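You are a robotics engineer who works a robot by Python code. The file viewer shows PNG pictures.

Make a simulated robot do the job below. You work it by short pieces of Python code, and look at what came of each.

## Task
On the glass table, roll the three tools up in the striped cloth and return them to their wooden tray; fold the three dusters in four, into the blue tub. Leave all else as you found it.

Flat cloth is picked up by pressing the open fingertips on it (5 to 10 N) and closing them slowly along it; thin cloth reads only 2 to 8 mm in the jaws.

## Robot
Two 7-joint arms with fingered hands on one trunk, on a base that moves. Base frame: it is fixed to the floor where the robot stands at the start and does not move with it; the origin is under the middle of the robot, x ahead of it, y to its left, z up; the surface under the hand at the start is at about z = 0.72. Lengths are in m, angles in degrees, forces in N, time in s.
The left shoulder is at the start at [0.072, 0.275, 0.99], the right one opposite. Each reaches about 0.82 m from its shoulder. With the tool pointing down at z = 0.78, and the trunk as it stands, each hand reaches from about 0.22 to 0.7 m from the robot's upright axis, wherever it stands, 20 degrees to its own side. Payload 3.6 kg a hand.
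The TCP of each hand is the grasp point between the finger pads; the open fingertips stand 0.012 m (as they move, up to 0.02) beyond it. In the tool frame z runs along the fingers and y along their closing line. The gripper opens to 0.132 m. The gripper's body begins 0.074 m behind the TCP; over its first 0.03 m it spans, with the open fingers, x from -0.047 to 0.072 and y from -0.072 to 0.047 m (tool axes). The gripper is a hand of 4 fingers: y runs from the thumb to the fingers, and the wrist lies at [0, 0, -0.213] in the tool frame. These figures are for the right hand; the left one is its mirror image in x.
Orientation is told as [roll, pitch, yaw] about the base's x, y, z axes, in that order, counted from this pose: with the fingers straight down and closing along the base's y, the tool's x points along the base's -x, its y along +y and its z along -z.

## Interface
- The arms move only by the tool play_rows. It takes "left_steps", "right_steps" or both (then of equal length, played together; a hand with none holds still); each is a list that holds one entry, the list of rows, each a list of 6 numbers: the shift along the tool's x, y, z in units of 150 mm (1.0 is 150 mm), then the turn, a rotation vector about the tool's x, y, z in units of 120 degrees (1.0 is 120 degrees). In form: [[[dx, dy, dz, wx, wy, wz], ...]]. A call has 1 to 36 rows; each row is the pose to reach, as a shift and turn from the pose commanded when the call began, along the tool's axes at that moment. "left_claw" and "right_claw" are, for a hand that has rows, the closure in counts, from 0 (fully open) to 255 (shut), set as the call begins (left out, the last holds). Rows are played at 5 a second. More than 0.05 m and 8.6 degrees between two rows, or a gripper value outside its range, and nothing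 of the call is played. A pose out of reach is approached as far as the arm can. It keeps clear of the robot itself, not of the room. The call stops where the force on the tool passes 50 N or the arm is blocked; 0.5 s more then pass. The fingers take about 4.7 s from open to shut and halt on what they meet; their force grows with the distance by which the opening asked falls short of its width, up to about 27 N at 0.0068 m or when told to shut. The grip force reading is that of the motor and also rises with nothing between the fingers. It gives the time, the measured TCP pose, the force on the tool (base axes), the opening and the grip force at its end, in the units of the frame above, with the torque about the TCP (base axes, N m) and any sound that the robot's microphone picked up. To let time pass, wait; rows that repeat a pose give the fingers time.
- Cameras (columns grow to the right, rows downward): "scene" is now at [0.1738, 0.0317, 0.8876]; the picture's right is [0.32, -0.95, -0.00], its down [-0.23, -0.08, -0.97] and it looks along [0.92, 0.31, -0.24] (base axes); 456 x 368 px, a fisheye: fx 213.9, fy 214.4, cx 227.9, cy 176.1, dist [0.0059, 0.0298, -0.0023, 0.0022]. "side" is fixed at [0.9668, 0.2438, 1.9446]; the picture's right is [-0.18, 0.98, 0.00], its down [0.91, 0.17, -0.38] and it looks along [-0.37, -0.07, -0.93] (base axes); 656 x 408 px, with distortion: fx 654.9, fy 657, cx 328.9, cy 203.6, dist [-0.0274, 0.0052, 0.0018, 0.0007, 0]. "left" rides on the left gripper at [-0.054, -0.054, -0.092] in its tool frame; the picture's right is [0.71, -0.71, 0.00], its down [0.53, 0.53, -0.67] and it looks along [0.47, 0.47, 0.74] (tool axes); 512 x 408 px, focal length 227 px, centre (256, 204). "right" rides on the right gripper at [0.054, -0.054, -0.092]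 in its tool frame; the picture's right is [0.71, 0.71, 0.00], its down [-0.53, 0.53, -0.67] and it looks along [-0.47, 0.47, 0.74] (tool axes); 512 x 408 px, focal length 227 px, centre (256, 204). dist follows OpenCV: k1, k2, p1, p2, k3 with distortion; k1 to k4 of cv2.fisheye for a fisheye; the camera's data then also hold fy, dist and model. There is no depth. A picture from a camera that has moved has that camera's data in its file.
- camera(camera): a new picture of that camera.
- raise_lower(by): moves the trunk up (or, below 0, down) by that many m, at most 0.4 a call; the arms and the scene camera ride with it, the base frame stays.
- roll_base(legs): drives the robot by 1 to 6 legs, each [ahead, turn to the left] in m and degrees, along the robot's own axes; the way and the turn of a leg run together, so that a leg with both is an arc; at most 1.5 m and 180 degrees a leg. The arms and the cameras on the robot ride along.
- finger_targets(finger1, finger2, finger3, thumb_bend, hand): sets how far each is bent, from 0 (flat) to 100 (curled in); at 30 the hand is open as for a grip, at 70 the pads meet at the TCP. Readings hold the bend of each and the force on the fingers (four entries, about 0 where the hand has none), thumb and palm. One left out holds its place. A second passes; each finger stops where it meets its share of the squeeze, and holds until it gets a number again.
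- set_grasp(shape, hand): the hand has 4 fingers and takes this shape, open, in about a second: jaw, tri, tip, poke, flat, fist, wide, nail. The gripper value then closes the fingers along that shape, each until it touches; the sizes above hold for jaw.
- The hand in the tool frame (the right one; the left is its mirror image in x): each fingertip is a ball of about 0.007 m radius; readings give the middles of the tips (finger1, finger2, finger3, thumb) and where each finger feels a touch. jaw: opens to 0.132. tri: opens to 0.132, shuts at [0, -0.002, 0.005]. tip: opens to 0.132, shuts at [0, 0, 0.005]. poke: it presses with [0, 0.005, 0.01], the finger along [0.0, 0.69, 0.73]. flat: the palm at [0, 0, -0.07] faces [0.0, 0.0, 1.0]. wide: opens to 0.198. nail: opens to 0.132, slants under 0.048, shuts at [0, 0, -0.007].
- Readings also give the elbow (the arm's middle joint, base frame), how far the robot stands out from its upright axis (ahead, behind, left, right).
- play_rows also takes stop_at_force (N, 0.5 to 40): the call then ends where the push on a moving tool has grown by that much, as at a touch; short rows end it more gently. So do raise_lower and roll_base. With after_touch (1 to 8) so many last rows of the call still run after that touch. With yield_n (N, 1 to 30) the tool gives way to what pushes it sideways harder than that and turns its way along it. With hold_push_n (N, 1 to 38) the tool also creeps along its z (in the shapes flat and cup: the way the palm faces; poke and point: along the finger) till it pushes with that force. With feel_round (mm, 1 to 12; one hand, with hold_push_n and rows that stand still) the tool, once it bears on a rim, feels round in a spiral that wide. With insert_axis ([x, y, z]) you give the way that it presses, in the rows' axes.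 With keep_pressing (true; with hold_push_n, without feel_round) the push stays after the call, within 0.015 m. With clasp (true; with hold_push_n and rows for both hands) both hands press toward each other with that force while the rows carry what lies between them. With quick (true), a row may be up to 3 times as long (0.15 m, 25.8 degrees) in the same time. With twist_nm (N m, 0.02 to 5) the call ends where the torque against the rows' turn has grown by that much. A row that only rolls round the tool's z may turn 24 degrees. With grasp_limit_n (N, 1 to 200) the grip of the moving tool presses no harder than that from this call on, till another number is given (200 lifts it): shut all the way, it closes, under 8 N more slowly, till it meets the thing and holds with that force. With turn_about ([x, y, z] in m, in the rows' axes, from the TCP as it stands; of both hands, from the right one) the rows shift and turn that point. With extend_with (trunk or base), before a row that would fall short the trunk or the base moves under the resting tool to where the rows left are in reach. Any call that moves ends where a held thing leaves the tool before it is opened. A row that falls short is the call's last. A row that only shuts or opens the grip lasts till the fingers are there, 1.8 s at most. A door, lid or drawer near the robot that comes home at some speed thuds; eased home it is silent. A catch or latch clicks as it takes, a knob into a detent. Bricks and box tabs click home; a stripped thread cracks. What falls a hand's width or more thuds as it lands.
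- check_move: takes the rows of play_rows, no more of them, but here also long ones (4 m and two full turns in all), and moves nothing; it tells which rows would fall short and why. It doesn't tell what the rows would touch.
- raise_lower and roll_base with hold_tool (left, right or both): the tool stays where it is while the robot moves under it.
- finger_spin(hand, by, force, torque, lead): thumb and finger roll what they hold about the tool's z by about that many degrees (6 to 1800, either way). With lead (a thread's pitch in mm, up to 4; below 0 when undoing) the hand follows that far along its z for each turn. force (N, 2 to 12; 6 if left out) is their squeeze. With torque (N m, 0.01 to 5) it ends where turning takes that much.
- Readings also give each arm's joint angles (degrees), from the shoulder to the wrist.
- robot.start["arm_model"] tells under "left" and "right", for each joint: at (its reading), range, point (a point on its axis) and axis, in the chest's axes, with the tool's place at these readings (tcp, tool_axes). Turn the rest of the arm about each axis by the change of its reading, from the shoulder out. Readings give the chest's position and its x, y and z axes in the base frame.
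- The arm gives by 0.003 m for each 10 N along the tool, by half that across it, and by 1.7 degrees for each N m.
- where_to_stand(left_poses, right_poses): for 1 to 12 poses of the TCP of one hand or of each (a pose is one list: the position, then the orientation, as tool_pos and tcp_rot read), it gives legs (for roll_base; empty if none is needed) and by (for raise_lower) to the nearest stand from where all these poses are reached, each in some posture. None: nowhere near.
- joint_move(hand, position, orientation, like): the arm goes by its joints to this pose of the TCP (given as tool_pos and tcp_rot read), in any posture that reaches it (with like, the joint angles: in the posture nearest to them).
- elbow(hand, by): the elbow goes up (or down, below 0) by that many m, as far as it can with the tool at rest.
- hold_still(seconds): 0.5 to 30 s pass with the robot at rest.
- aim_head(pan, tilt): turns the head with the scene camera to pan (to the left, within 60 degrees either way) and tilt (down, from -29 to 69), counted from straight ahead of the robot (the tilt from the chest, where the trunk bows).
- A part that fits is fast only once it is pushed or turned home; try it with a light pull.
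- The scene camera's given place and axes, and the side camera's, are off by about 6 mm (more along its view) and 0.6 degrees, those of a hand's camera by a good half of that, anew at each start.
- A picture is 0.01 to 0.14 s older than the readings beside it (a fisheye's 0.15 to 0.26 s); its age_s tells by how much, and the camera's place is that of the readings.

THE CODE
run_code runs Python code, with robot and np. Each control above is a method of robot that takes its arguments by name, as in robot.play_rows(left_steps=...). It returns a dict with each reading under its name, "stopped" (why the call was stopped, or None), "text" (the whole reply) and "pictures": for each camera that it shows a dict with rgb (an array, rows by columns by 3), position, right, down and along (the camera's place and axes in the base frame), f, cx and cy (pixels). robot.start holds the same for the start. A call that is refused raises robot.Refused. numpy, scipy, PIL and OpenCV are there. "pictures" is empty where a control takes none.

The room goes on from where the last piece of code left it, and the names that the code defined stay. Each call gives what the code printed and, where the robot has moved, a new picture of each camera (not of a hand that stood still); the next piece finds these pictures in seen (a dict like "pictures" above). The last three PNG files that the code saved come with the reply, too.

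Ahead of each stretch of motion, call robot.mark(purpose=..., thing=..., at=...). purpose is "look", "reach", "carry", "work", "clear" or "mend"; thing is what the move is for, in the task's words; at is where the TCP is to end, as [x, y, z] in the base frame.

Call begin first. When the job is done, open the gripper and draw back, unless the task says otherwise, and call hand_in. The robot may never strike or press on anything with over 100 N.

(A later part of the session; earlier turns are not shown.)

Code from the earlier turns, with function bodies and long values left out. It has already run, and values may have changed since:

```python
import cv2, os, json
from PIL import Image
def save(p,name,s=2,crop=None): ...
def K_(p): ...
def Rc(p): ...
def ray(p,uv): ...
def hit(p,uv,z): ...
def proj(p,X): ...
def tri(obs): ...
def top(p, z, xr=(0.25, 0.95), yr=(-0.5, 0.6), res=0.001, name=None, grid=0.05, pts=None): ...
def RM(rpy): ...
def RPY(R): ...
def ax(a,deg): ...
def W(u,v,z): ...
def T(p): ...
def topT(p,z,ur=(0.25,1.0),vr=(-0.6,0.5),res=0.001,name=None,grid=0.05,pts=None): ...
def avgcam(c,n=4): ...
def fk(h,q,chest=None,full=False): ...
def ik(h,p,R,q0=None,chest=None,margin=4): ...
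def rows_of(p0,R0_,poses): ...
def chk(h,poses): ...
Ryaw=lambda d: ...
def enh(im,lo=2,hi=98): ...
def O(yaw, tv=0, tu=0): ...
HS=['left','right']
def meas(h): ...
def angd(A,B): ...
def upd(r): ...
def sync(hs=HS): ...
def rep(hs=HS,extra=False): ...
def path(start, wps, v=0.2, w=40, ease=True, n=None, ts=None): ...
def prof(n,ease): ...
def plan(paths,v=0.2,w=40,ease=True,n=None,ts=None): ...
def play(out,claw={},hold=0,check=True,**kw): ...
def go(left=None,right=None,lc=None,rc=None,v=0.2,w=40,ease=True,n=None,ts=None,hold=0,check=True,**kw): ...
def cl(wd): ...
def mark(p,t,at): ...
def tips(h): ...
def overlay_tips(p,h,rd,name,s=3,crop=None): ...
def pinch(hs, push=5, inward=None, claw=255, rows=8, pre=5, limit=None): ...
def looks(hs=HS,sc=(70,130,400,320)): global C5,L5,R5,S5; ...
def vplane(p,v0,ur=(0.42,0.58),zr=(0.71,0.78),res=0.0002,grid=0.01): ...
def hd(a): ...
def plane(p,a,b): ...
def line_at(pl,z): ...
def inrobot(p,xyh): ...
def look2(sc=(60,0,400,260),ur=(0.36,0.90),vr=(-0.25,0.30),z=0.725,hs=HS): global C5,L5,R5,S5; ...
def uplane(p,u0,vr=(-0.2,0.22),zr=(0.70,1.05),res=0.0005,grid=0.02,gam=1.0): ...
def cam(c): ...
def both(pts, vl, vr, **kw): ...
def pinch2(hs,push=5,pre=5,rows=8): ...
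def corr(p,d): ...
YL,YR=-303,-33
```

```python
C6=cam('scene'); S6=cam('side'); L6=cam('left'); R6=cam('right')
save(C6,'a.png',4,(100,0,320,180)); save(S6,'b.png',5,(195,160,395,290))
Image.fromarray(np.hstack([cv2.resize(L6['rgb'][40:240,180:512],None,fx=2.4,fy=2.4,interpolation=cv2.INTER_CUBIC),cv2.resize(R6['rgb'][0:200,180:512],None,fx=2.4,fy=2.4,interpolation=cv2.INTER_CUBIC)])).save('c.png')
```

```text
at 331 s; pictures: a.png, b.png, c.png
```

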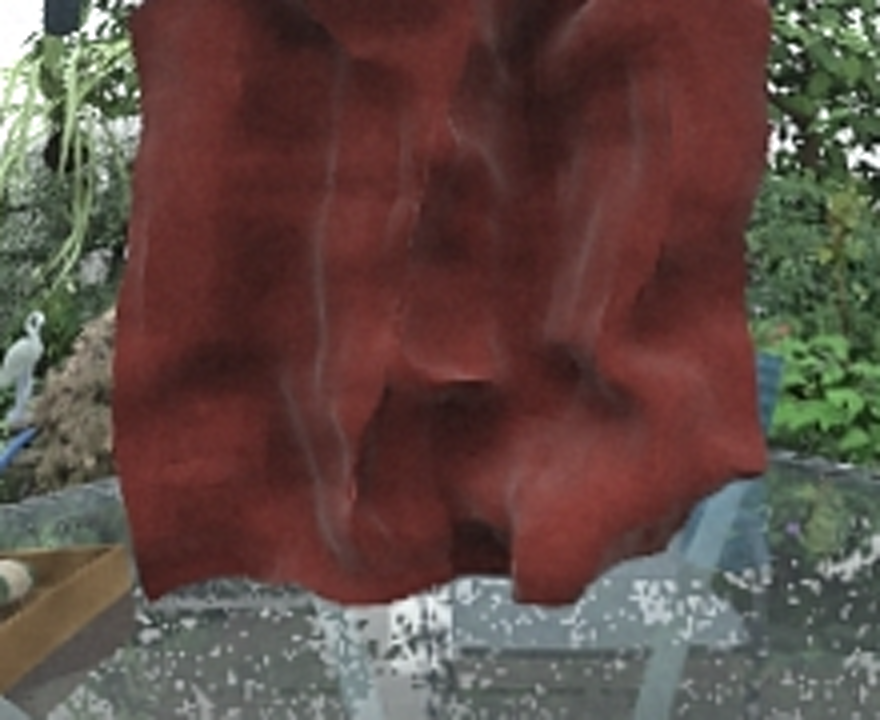

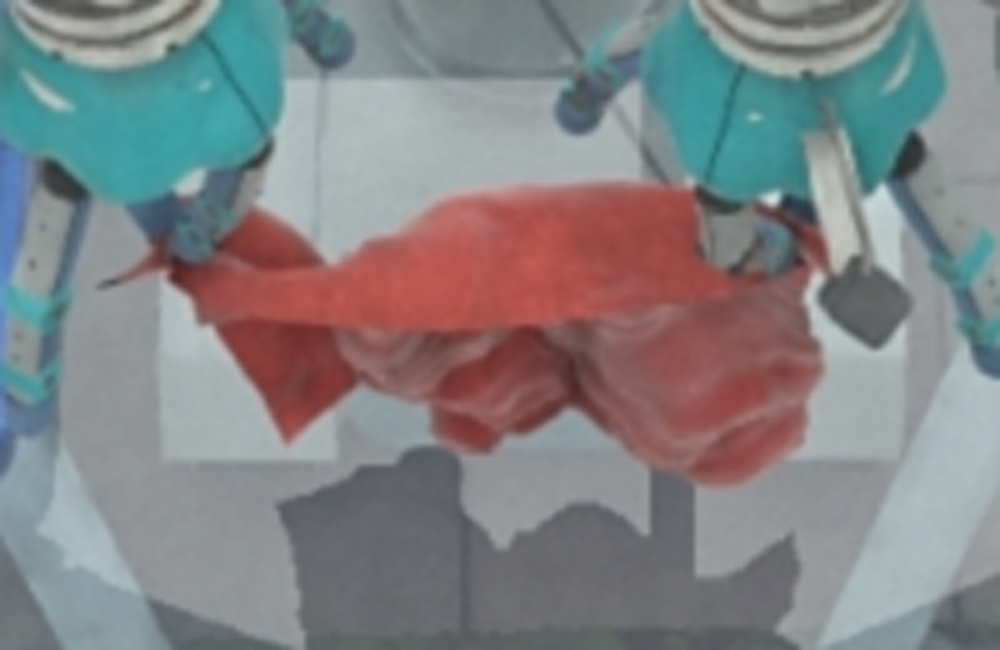

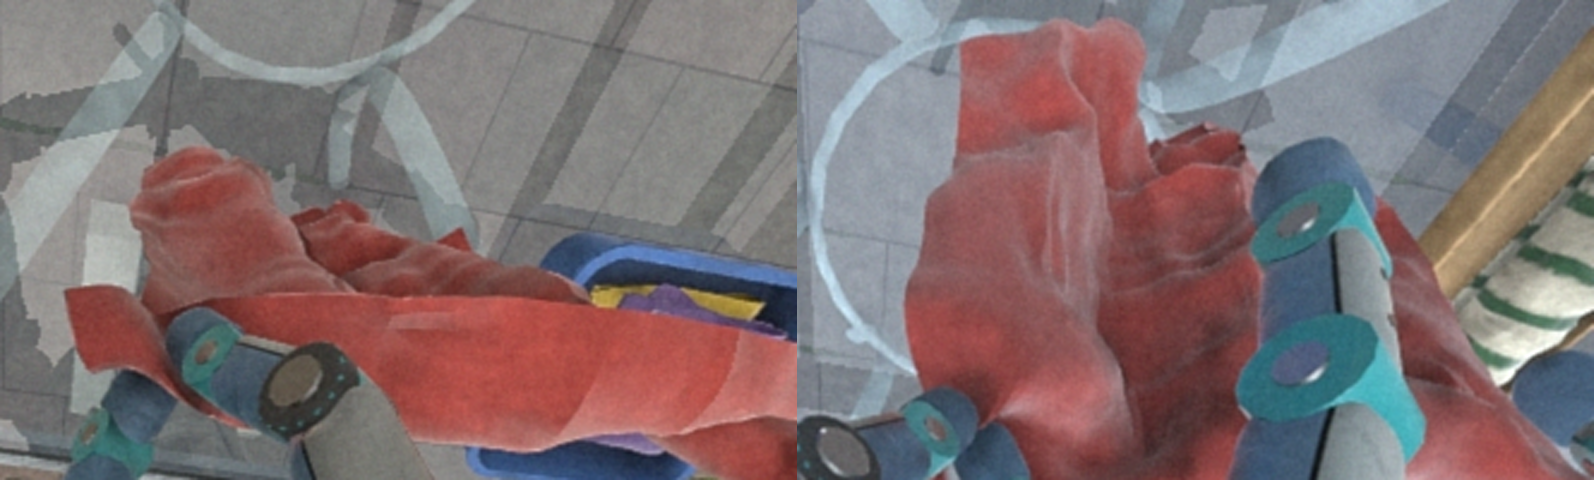

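```python
for nm,o in [('R4',[(S6,(252.6,248.4)),(L6,(372.5,134.6))]),('R4s',[(S6,(252.6,248.4)),(C6,(267,137))]),('sidecrease',[(R6,(248,16.5)),(C6,(291,118))]),('bottomcrease',[(R6,(322,12)),(C6,(232,151))])]:
    X,e=tri(o); print(nm,np.round(T(X),3),e)
```

```text
R4 [ 0.614 -0.076  0.793] [np.float64(0.0012), np.float64(0.0012)]
R4s [ 0.613 -0.074  0.794] [np.float64(0.0019), np.float64(0.0019)]
sidecrease [ 0.576 -0.101  0.829] [np.float64(0.0057), np.float64(0.0057)]
bottomcrease [ 0.562 -0.026  0.787] [np.float64(0.0058), np.float64(0.0058)]
at 331 s; pictures: none, as the robot has not moved
```

```python
mark('work','red duster',W(0.46,0.01,0.797))
both([(0.642,1.0,-8),(0.665,0.972,-6),(0.657,0.945,-4),(0.608,0.905,0),(0.53,0.85,0),(0.46,0.797,0)],0.111,-0.090,ts=[0.7,0.7,0.5,0.8,1.0,1.0])
rep(HS)
look2(sc=(60,40,400,290),ur=(0.40,0.76),vr=(-0.22,0.22),hs=HS)
```

```text
t 336.3 stopped None
  left uvz [0.462  0.1114 0.7949] rot [0.2, 0.0, 67.2] F [-0.3 -0.4  0.4] w 0.0 gf 10.3 ff [0.0, 0.0, 0.0, 0.0, 0.0, 0.0]
  right uvz [ 0.4571 -0.0907  0.7938] rot [-0.3, 0.1, -22.6] F [ 0.  -0.5  0.4] w 0.0 gf 9.9 ff [0.1, 0.0, 0.0, 0.0, 0.0, 0.0]
at 336 s; pictures: scene, right, left, side, a.png, b.png, c.png
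```

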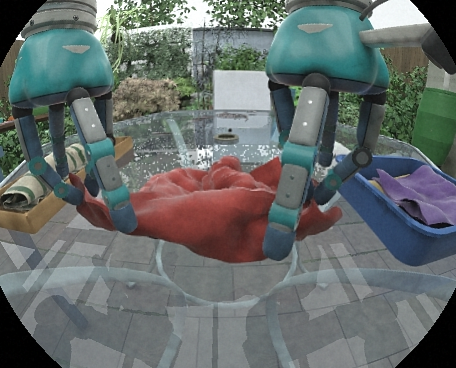

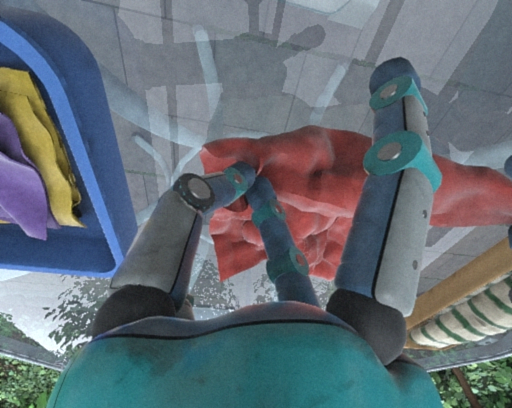

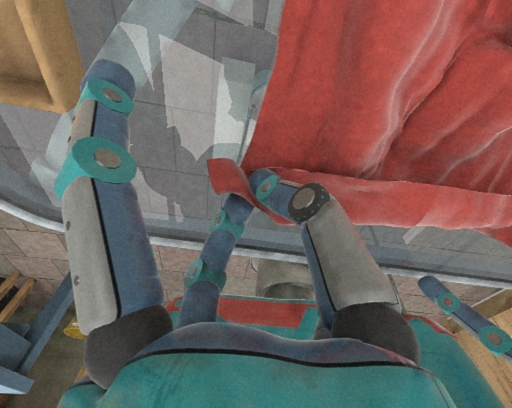

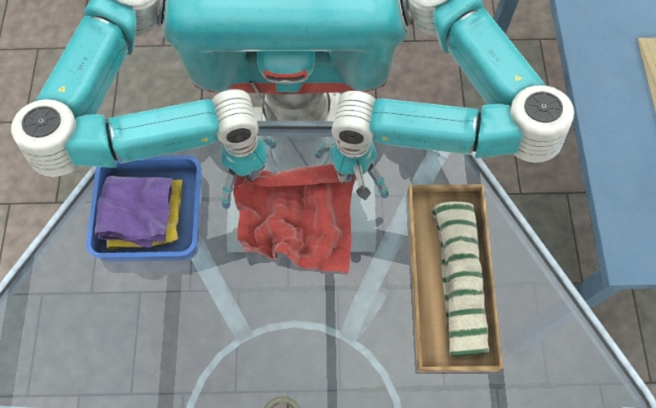

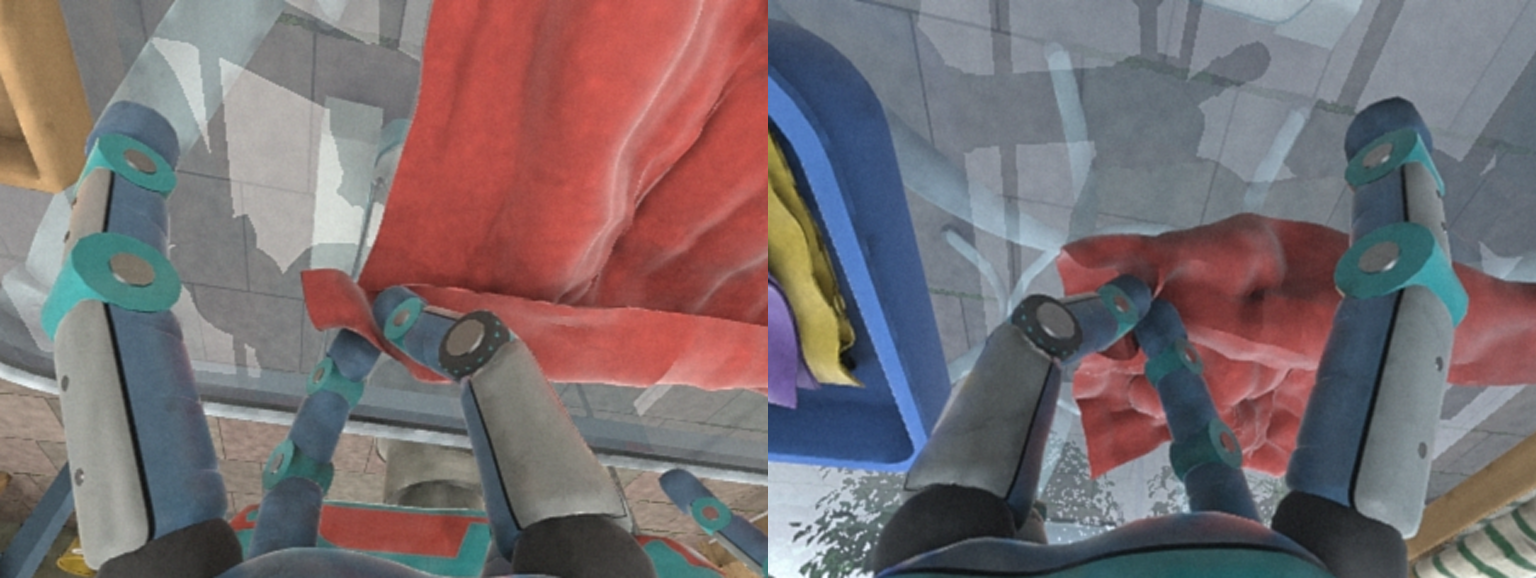

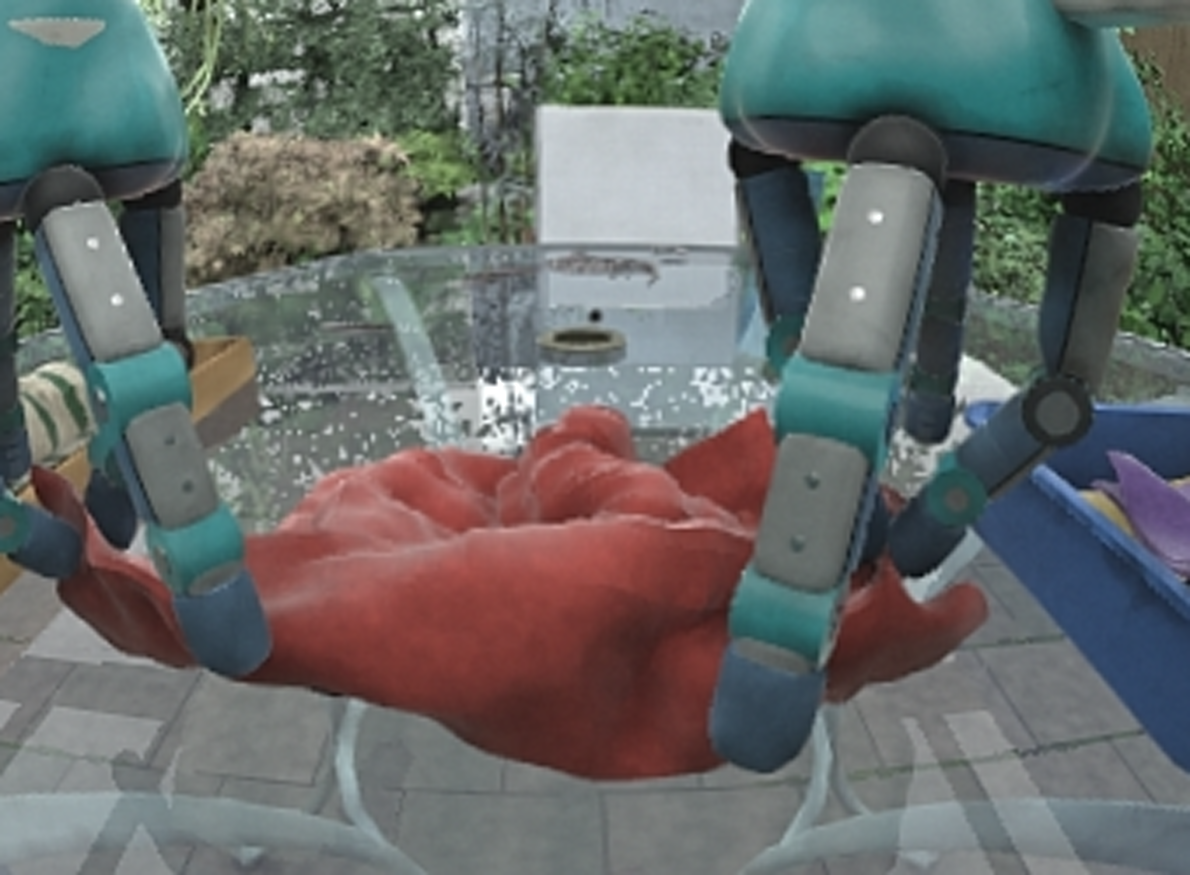

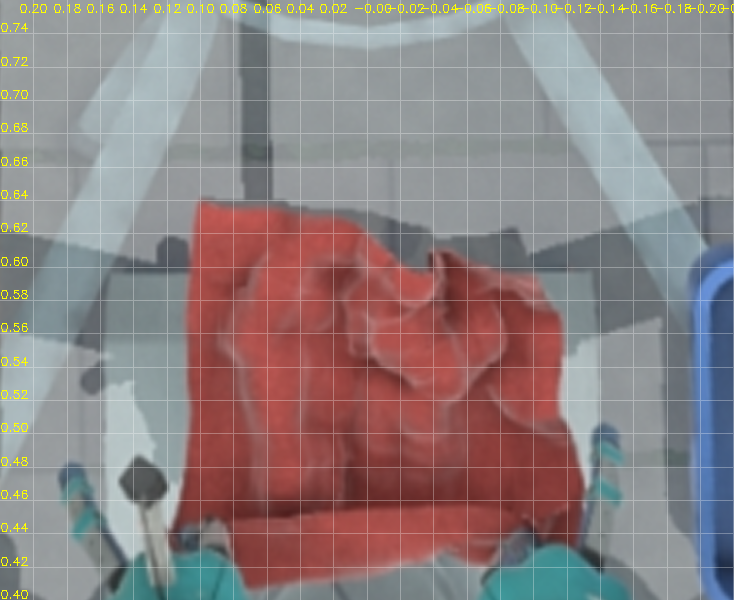

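```python
C6=avgcam('scene',4); S6=avgcam('side',8); R6=avgcam('right',4); L6=avgcam('left',4)
X,e=tri([(C6,(278.6,156.6)),(R6,(221,281))]); print('corner',np.round(T(X),3),e, proj(S6,X))
X,e=tri([(C6,(250,172.5)),(R6,(270,258))]); print('?',np.round(T(X),3),e)
save(S6,'a.png',8,(220,170,370,290)); save(R6,'b.png',7,(190,190,360,300))
```

```text
corner [ 0.614 -0.095  0.76 ] [np.float64(0.0039), np.float64(0.0039)] [[244.51353959 254.85222021]]
? [ 0.578 -0.048  0.748] [np.float64(0.0047), np.float64(0.0047)]
at 336 s; pictures: a.png, b.png
```

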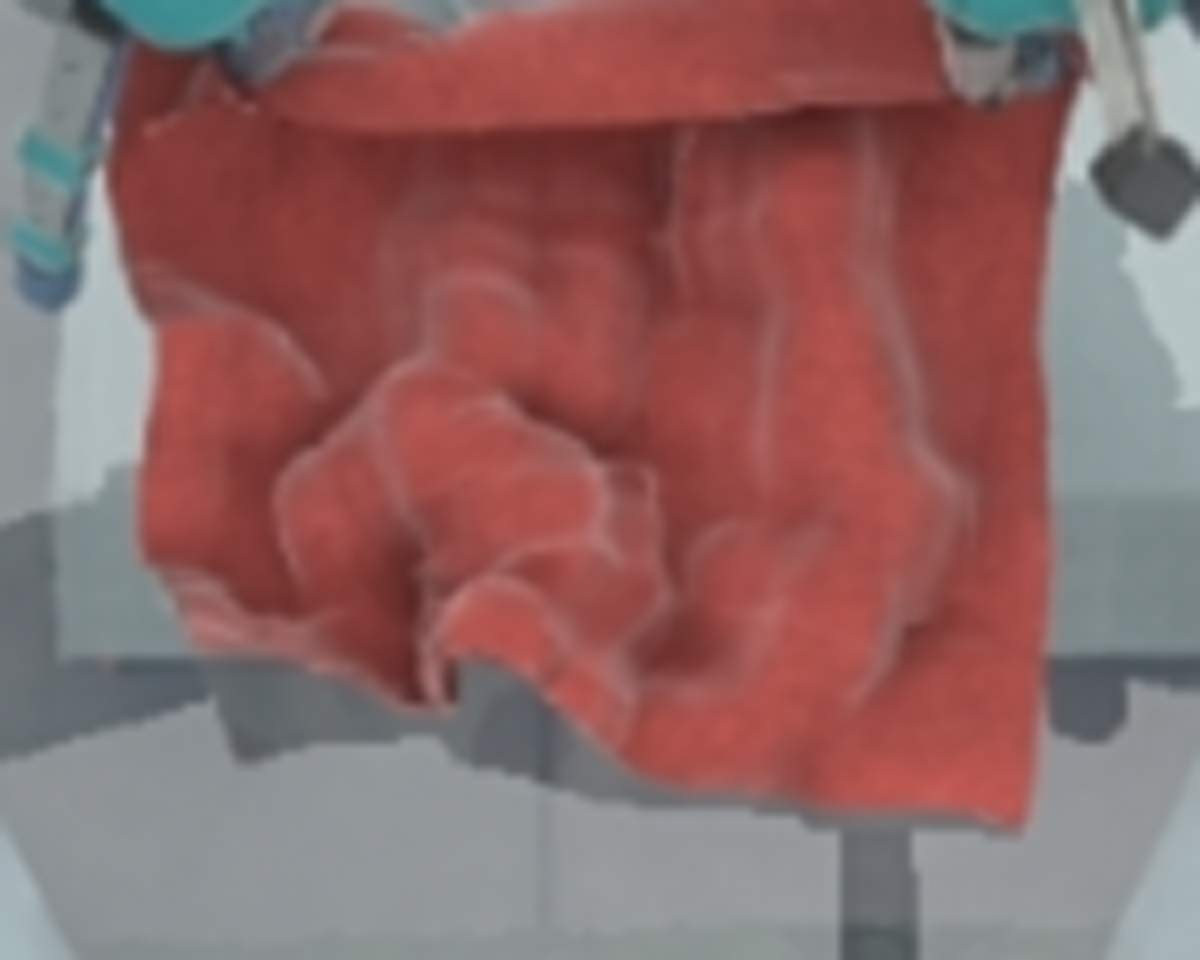

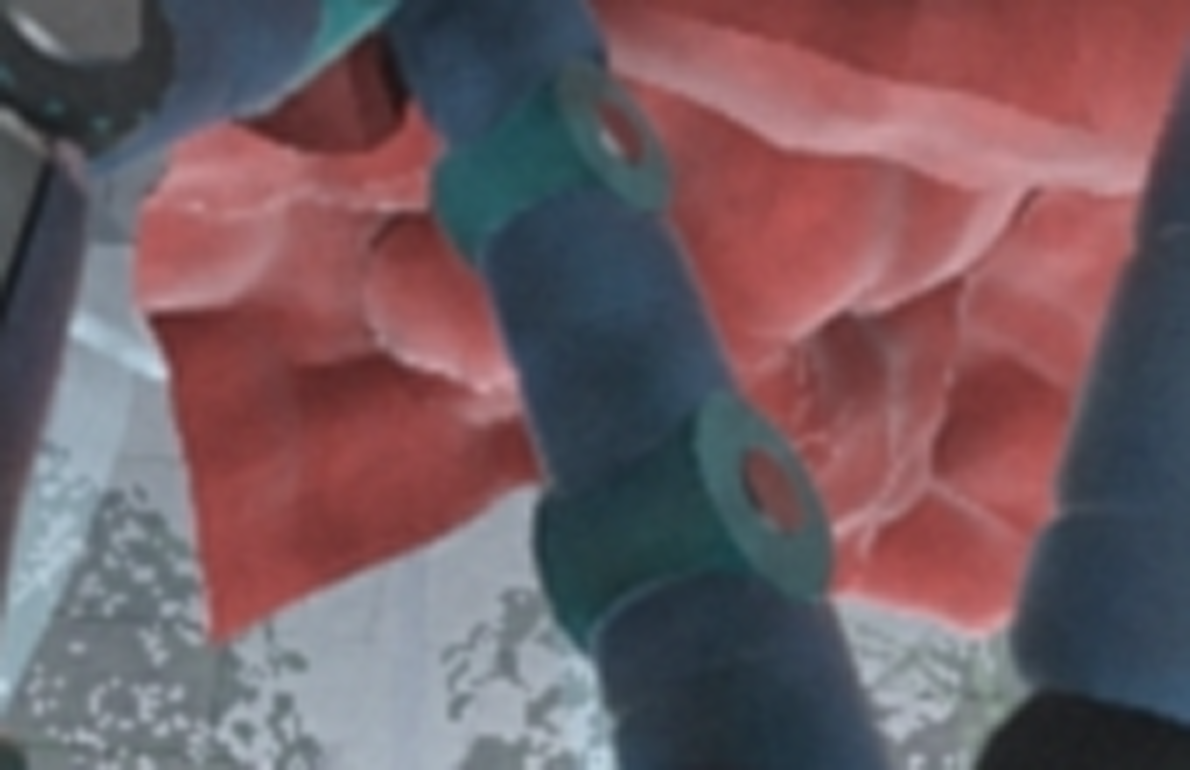

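```python
mark('work','red duster',W(0.60,0.0,0.78))
go(left=[(W(0.489,0.110,0.828),O(YL)),(W(0.532,0.107,0.833),O(YL-2,-3)),(W(0.578,0.103,0.811),O(YL-4,-7)),(W(0.608,0.101,0.78),O(YL-6,-10))],
   right=[(W(0.482,-0.091,0.827),O(YR)),(W(0.523,-0.094,0.832),O(YR-2,-3)),(W(0.566,-0.098,0.811),O(YR-4,-7)),(W(0.596,-0.100,0.781),O(YR-6,-10))],v=0.08)
rep(HS)
look2(sc=(60,40,400,290),ur=(0.40,0.76),vr=(-0.22,0.22),hs=HS)
```

```text
t 339.1 stopped None
  left uvz [0.6076 0.1021 0.7769] rot [-7.7, -6.1, 61.8] F [-0.2 -0.2  0.1] w 0.0 gf 10.1 ff [0.1, 0.0, 0.0, 0.0, 0.1, 0.0]
  right uvz [ 0.5959 -0.1002  0.7783] rot [5.8, -7.7, -28.7] F [ 0.1 -0.3  0.3] w 0.0 gf 10.0 ff [0.1, 0.0, 0.0, 0.1, 0.0, 0.1]
at 339 s; pictures: scene, right, left, side, a.png, b.png, c.png
```

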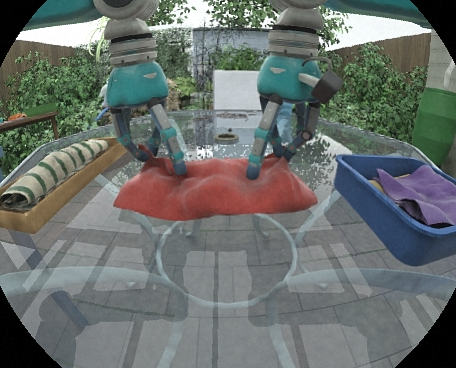

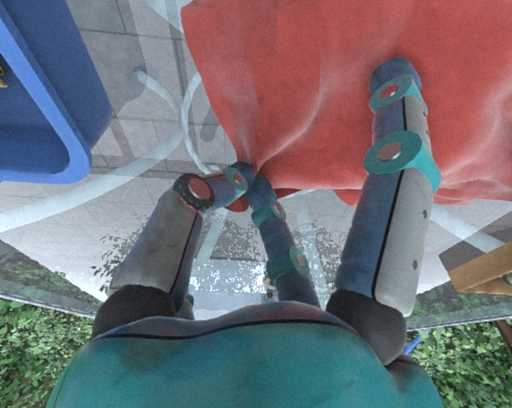

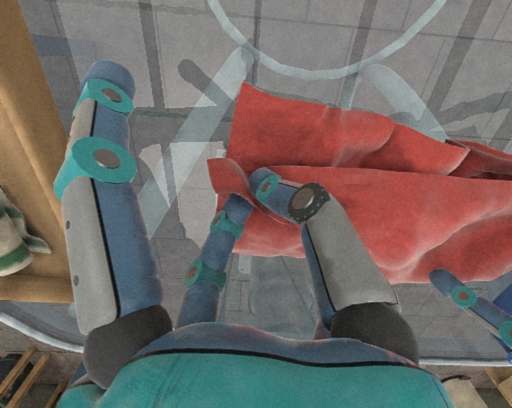

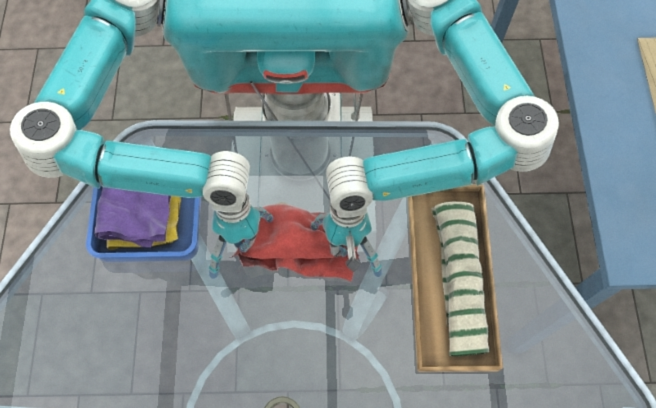

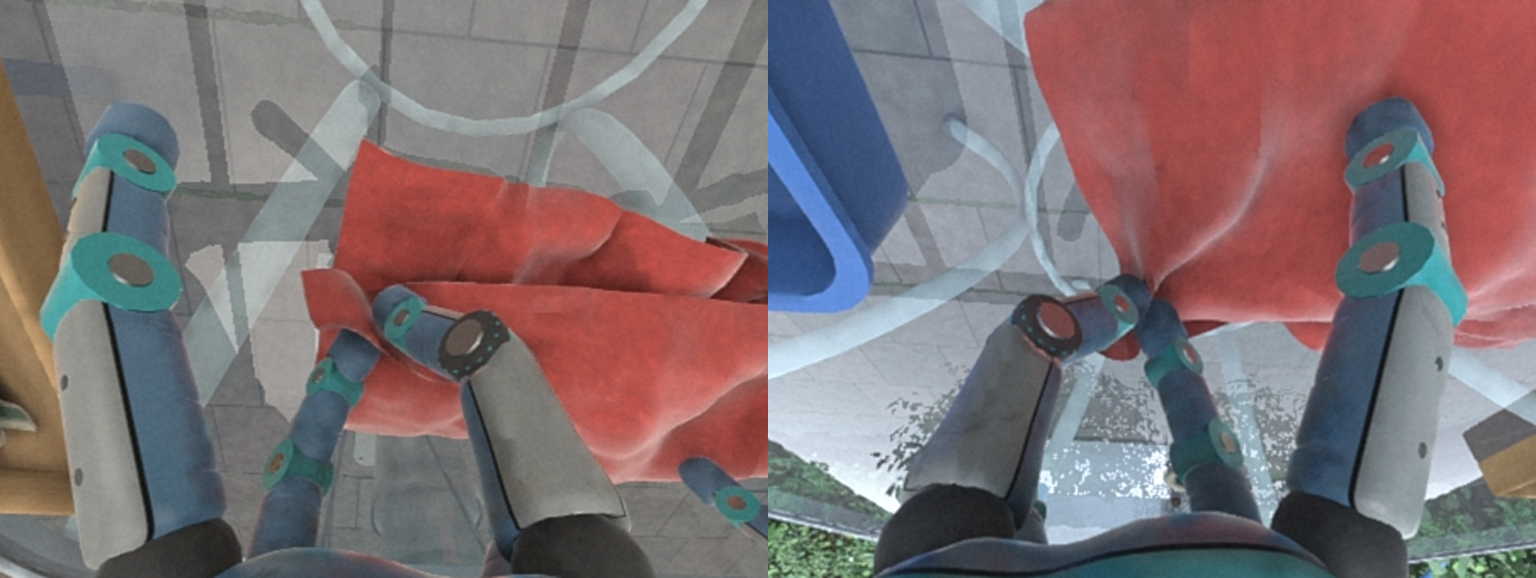

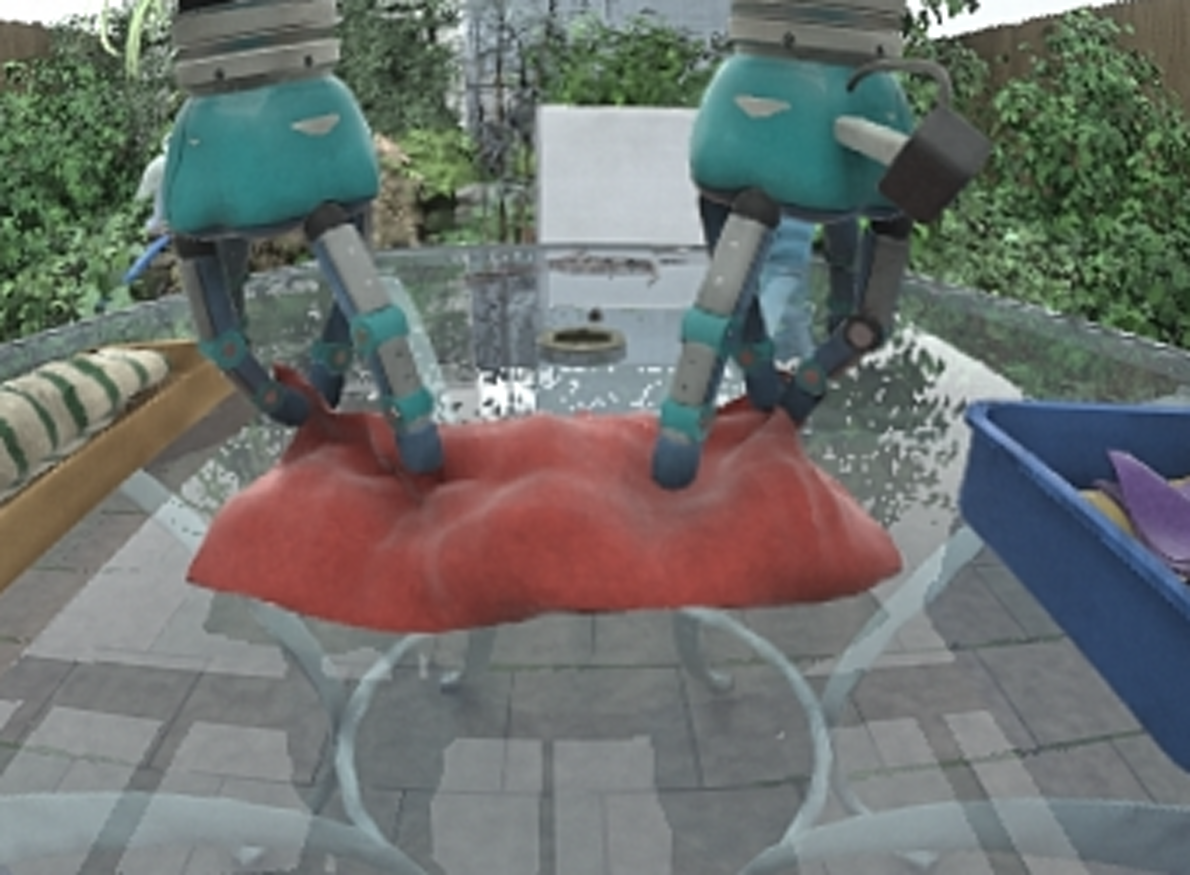

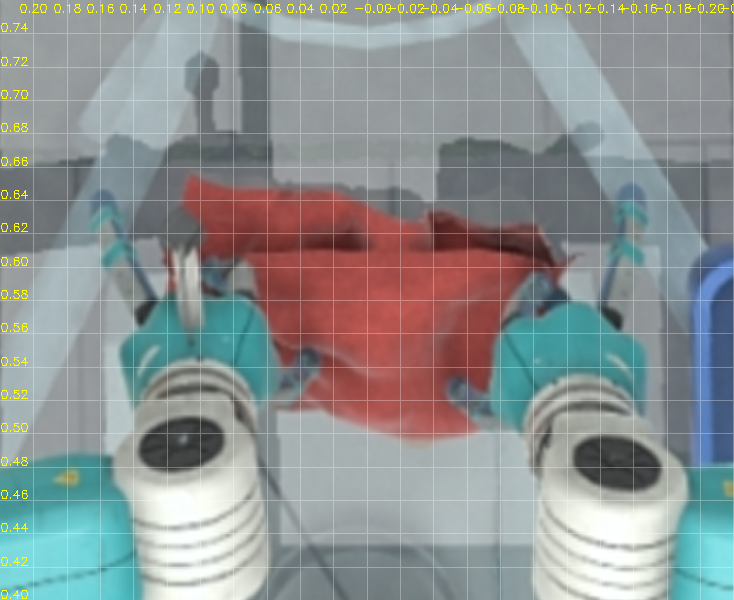

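```python
mark('work','red duster',W(0.63,0.0,0.75))
go(left=[(W(0.631,0.098,0.773),O(-309,-7)),(W(0.638,0.095,0.752),O(-309,-3))],right=[(W(0.618,-0.096,0.777),O(-39,-7)),(W(0.626,-0.095,0.750),O(-39,-3))],v=0.045)
rep(HS)
look2(sc=(60,40,400,290),ur=(0.44,0.76),vr=(-0.22,0.22),hs=HS)
```

```text
t 340.8 stopped None
  left uvz [0.6379 0.096  0.7491] rot [-2.3, -1.7, 61.5] F [-0.4 -0.2  0.4] w 0.0 gf 9.8 ff [0.1, 0.1, 0.0, 0.1, 0.0, 0.0]
  right uvz [ 0.6251 -0.0955  0.7467] rot [1.8, -2.3, -28.4] F [-0.4 -0.4  0.4] w 0.0 gf 9.3 ff [0.0, 0.0, 0.0, 0.0, 0.0, 0.0]
at 341 s; pictures: scene, right, left, side, a.png, b.png, c.png
```

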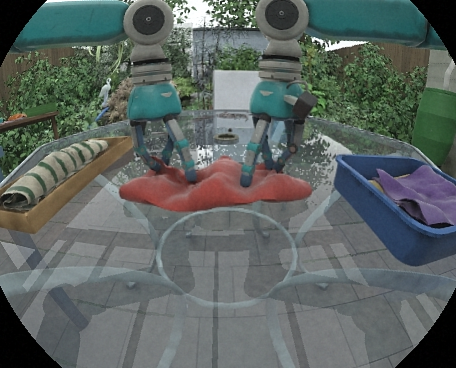

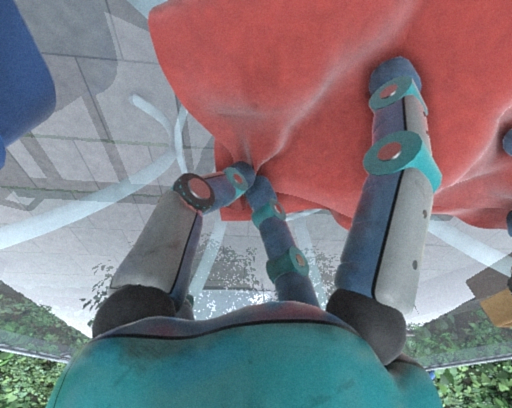

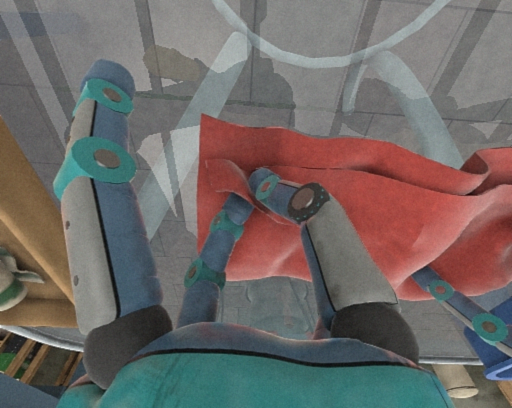

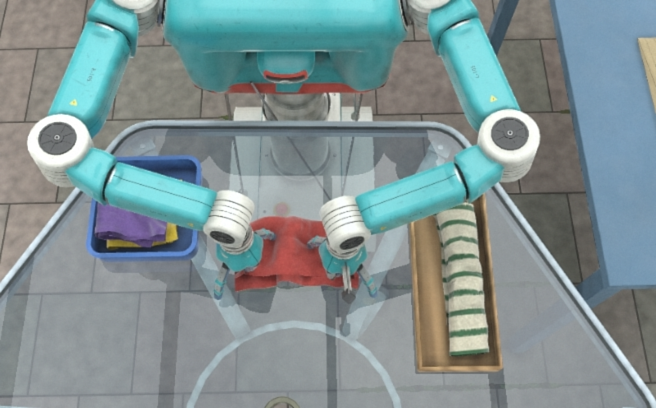

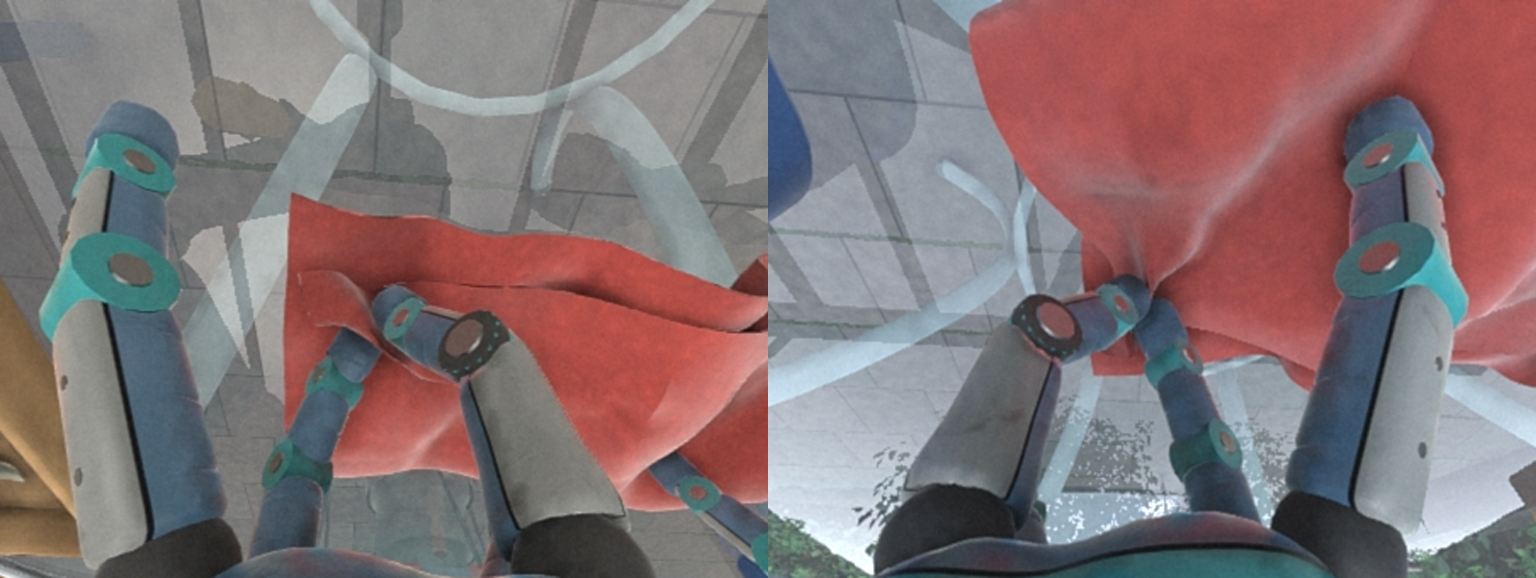

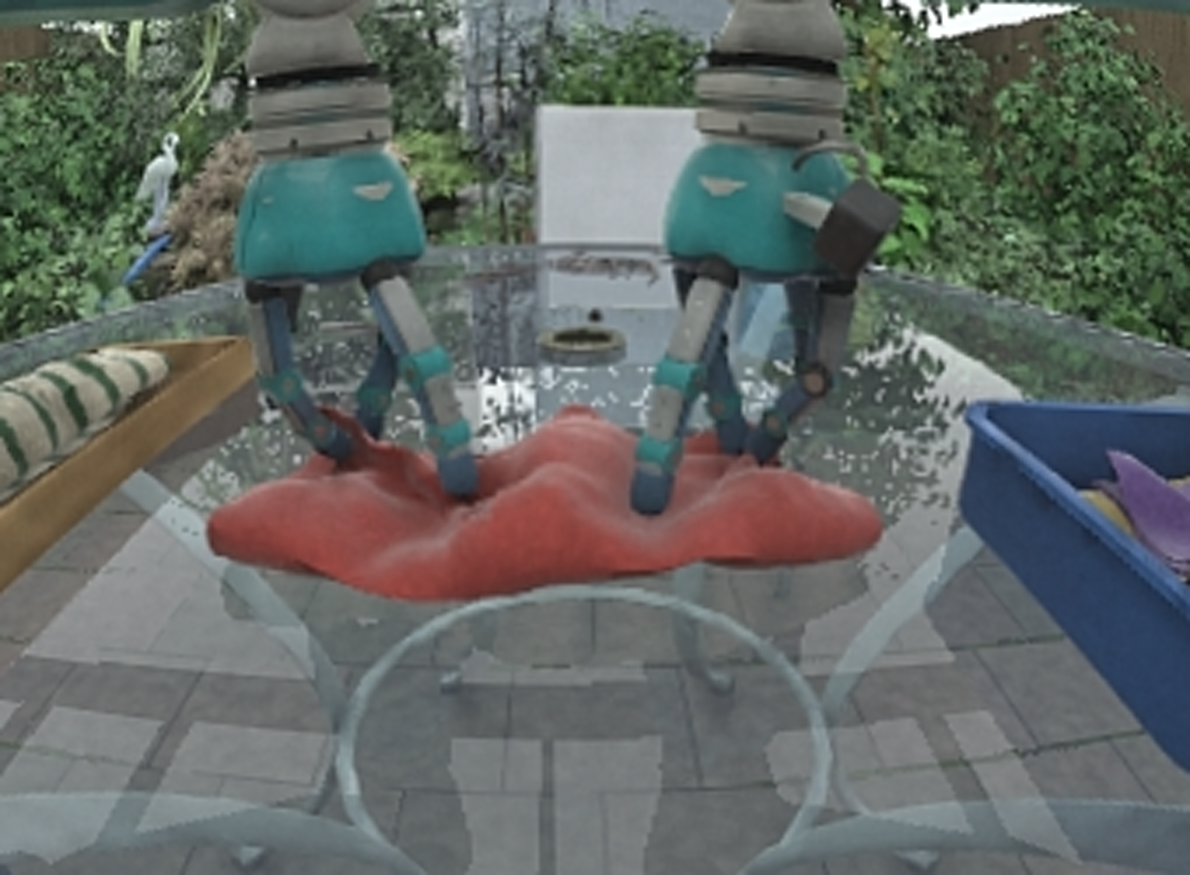

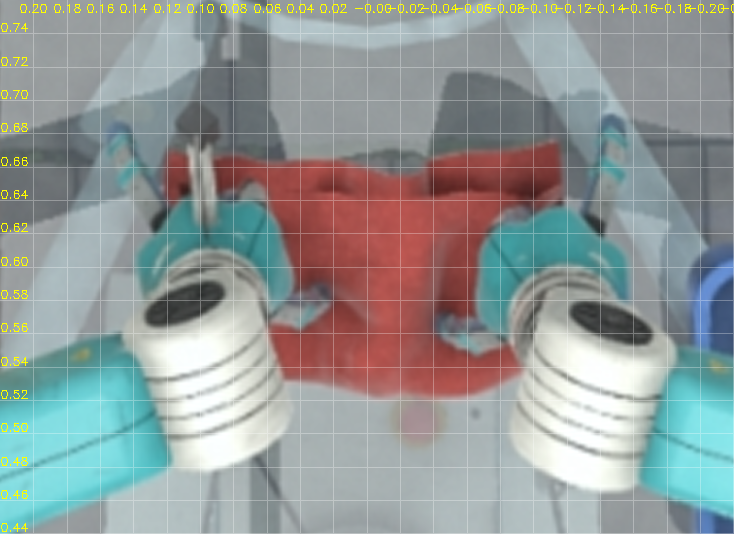

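```python
mark('work','red duster',W(0.655,0.0,0.745))
go(left=[(W(0.643,0.098,0.763),O(-309,-3)),(W(0.655,0.101,0.762),O(-309,-3)),(W(0.657,0.101,0.748),O(-309,-1))],right=[(W(0.633,-0.094,0.763),O(-39,-3)),(W(0.653,-0.092,0.762),O(-39,-3)),(W(0.656,-0.091,0.746),O(-39,-1))],v=0.04)
rep(HS)
look2(sc=(60,40,400,290),ur=(0.44,0.76),vr=(-0.22,0.22),hs=HS)
```

```text
t 342.6 stopped None
  left uvz [0.6563 0.101  0.7452] rot [-1.0, -0.6, 61.5] F [-0.6 -0.3  0.4] w 0.0 gf 10.1 ff [0.0, 0.0, 0.0, 0.0, 0.0, 0.0]
  right uvz [ 0.6553 -0.0912  0.7428] rot [0.5, -0.7, -28.4] F [-0.1 -0.7  0.7] w 0.0 gf 9.8 ff [0.1, 0.1, 0.1, 0.1, 0.0, 0.1]
at 343 s; pictures: scene, right, left, side, a.png, b.png, c.png
```

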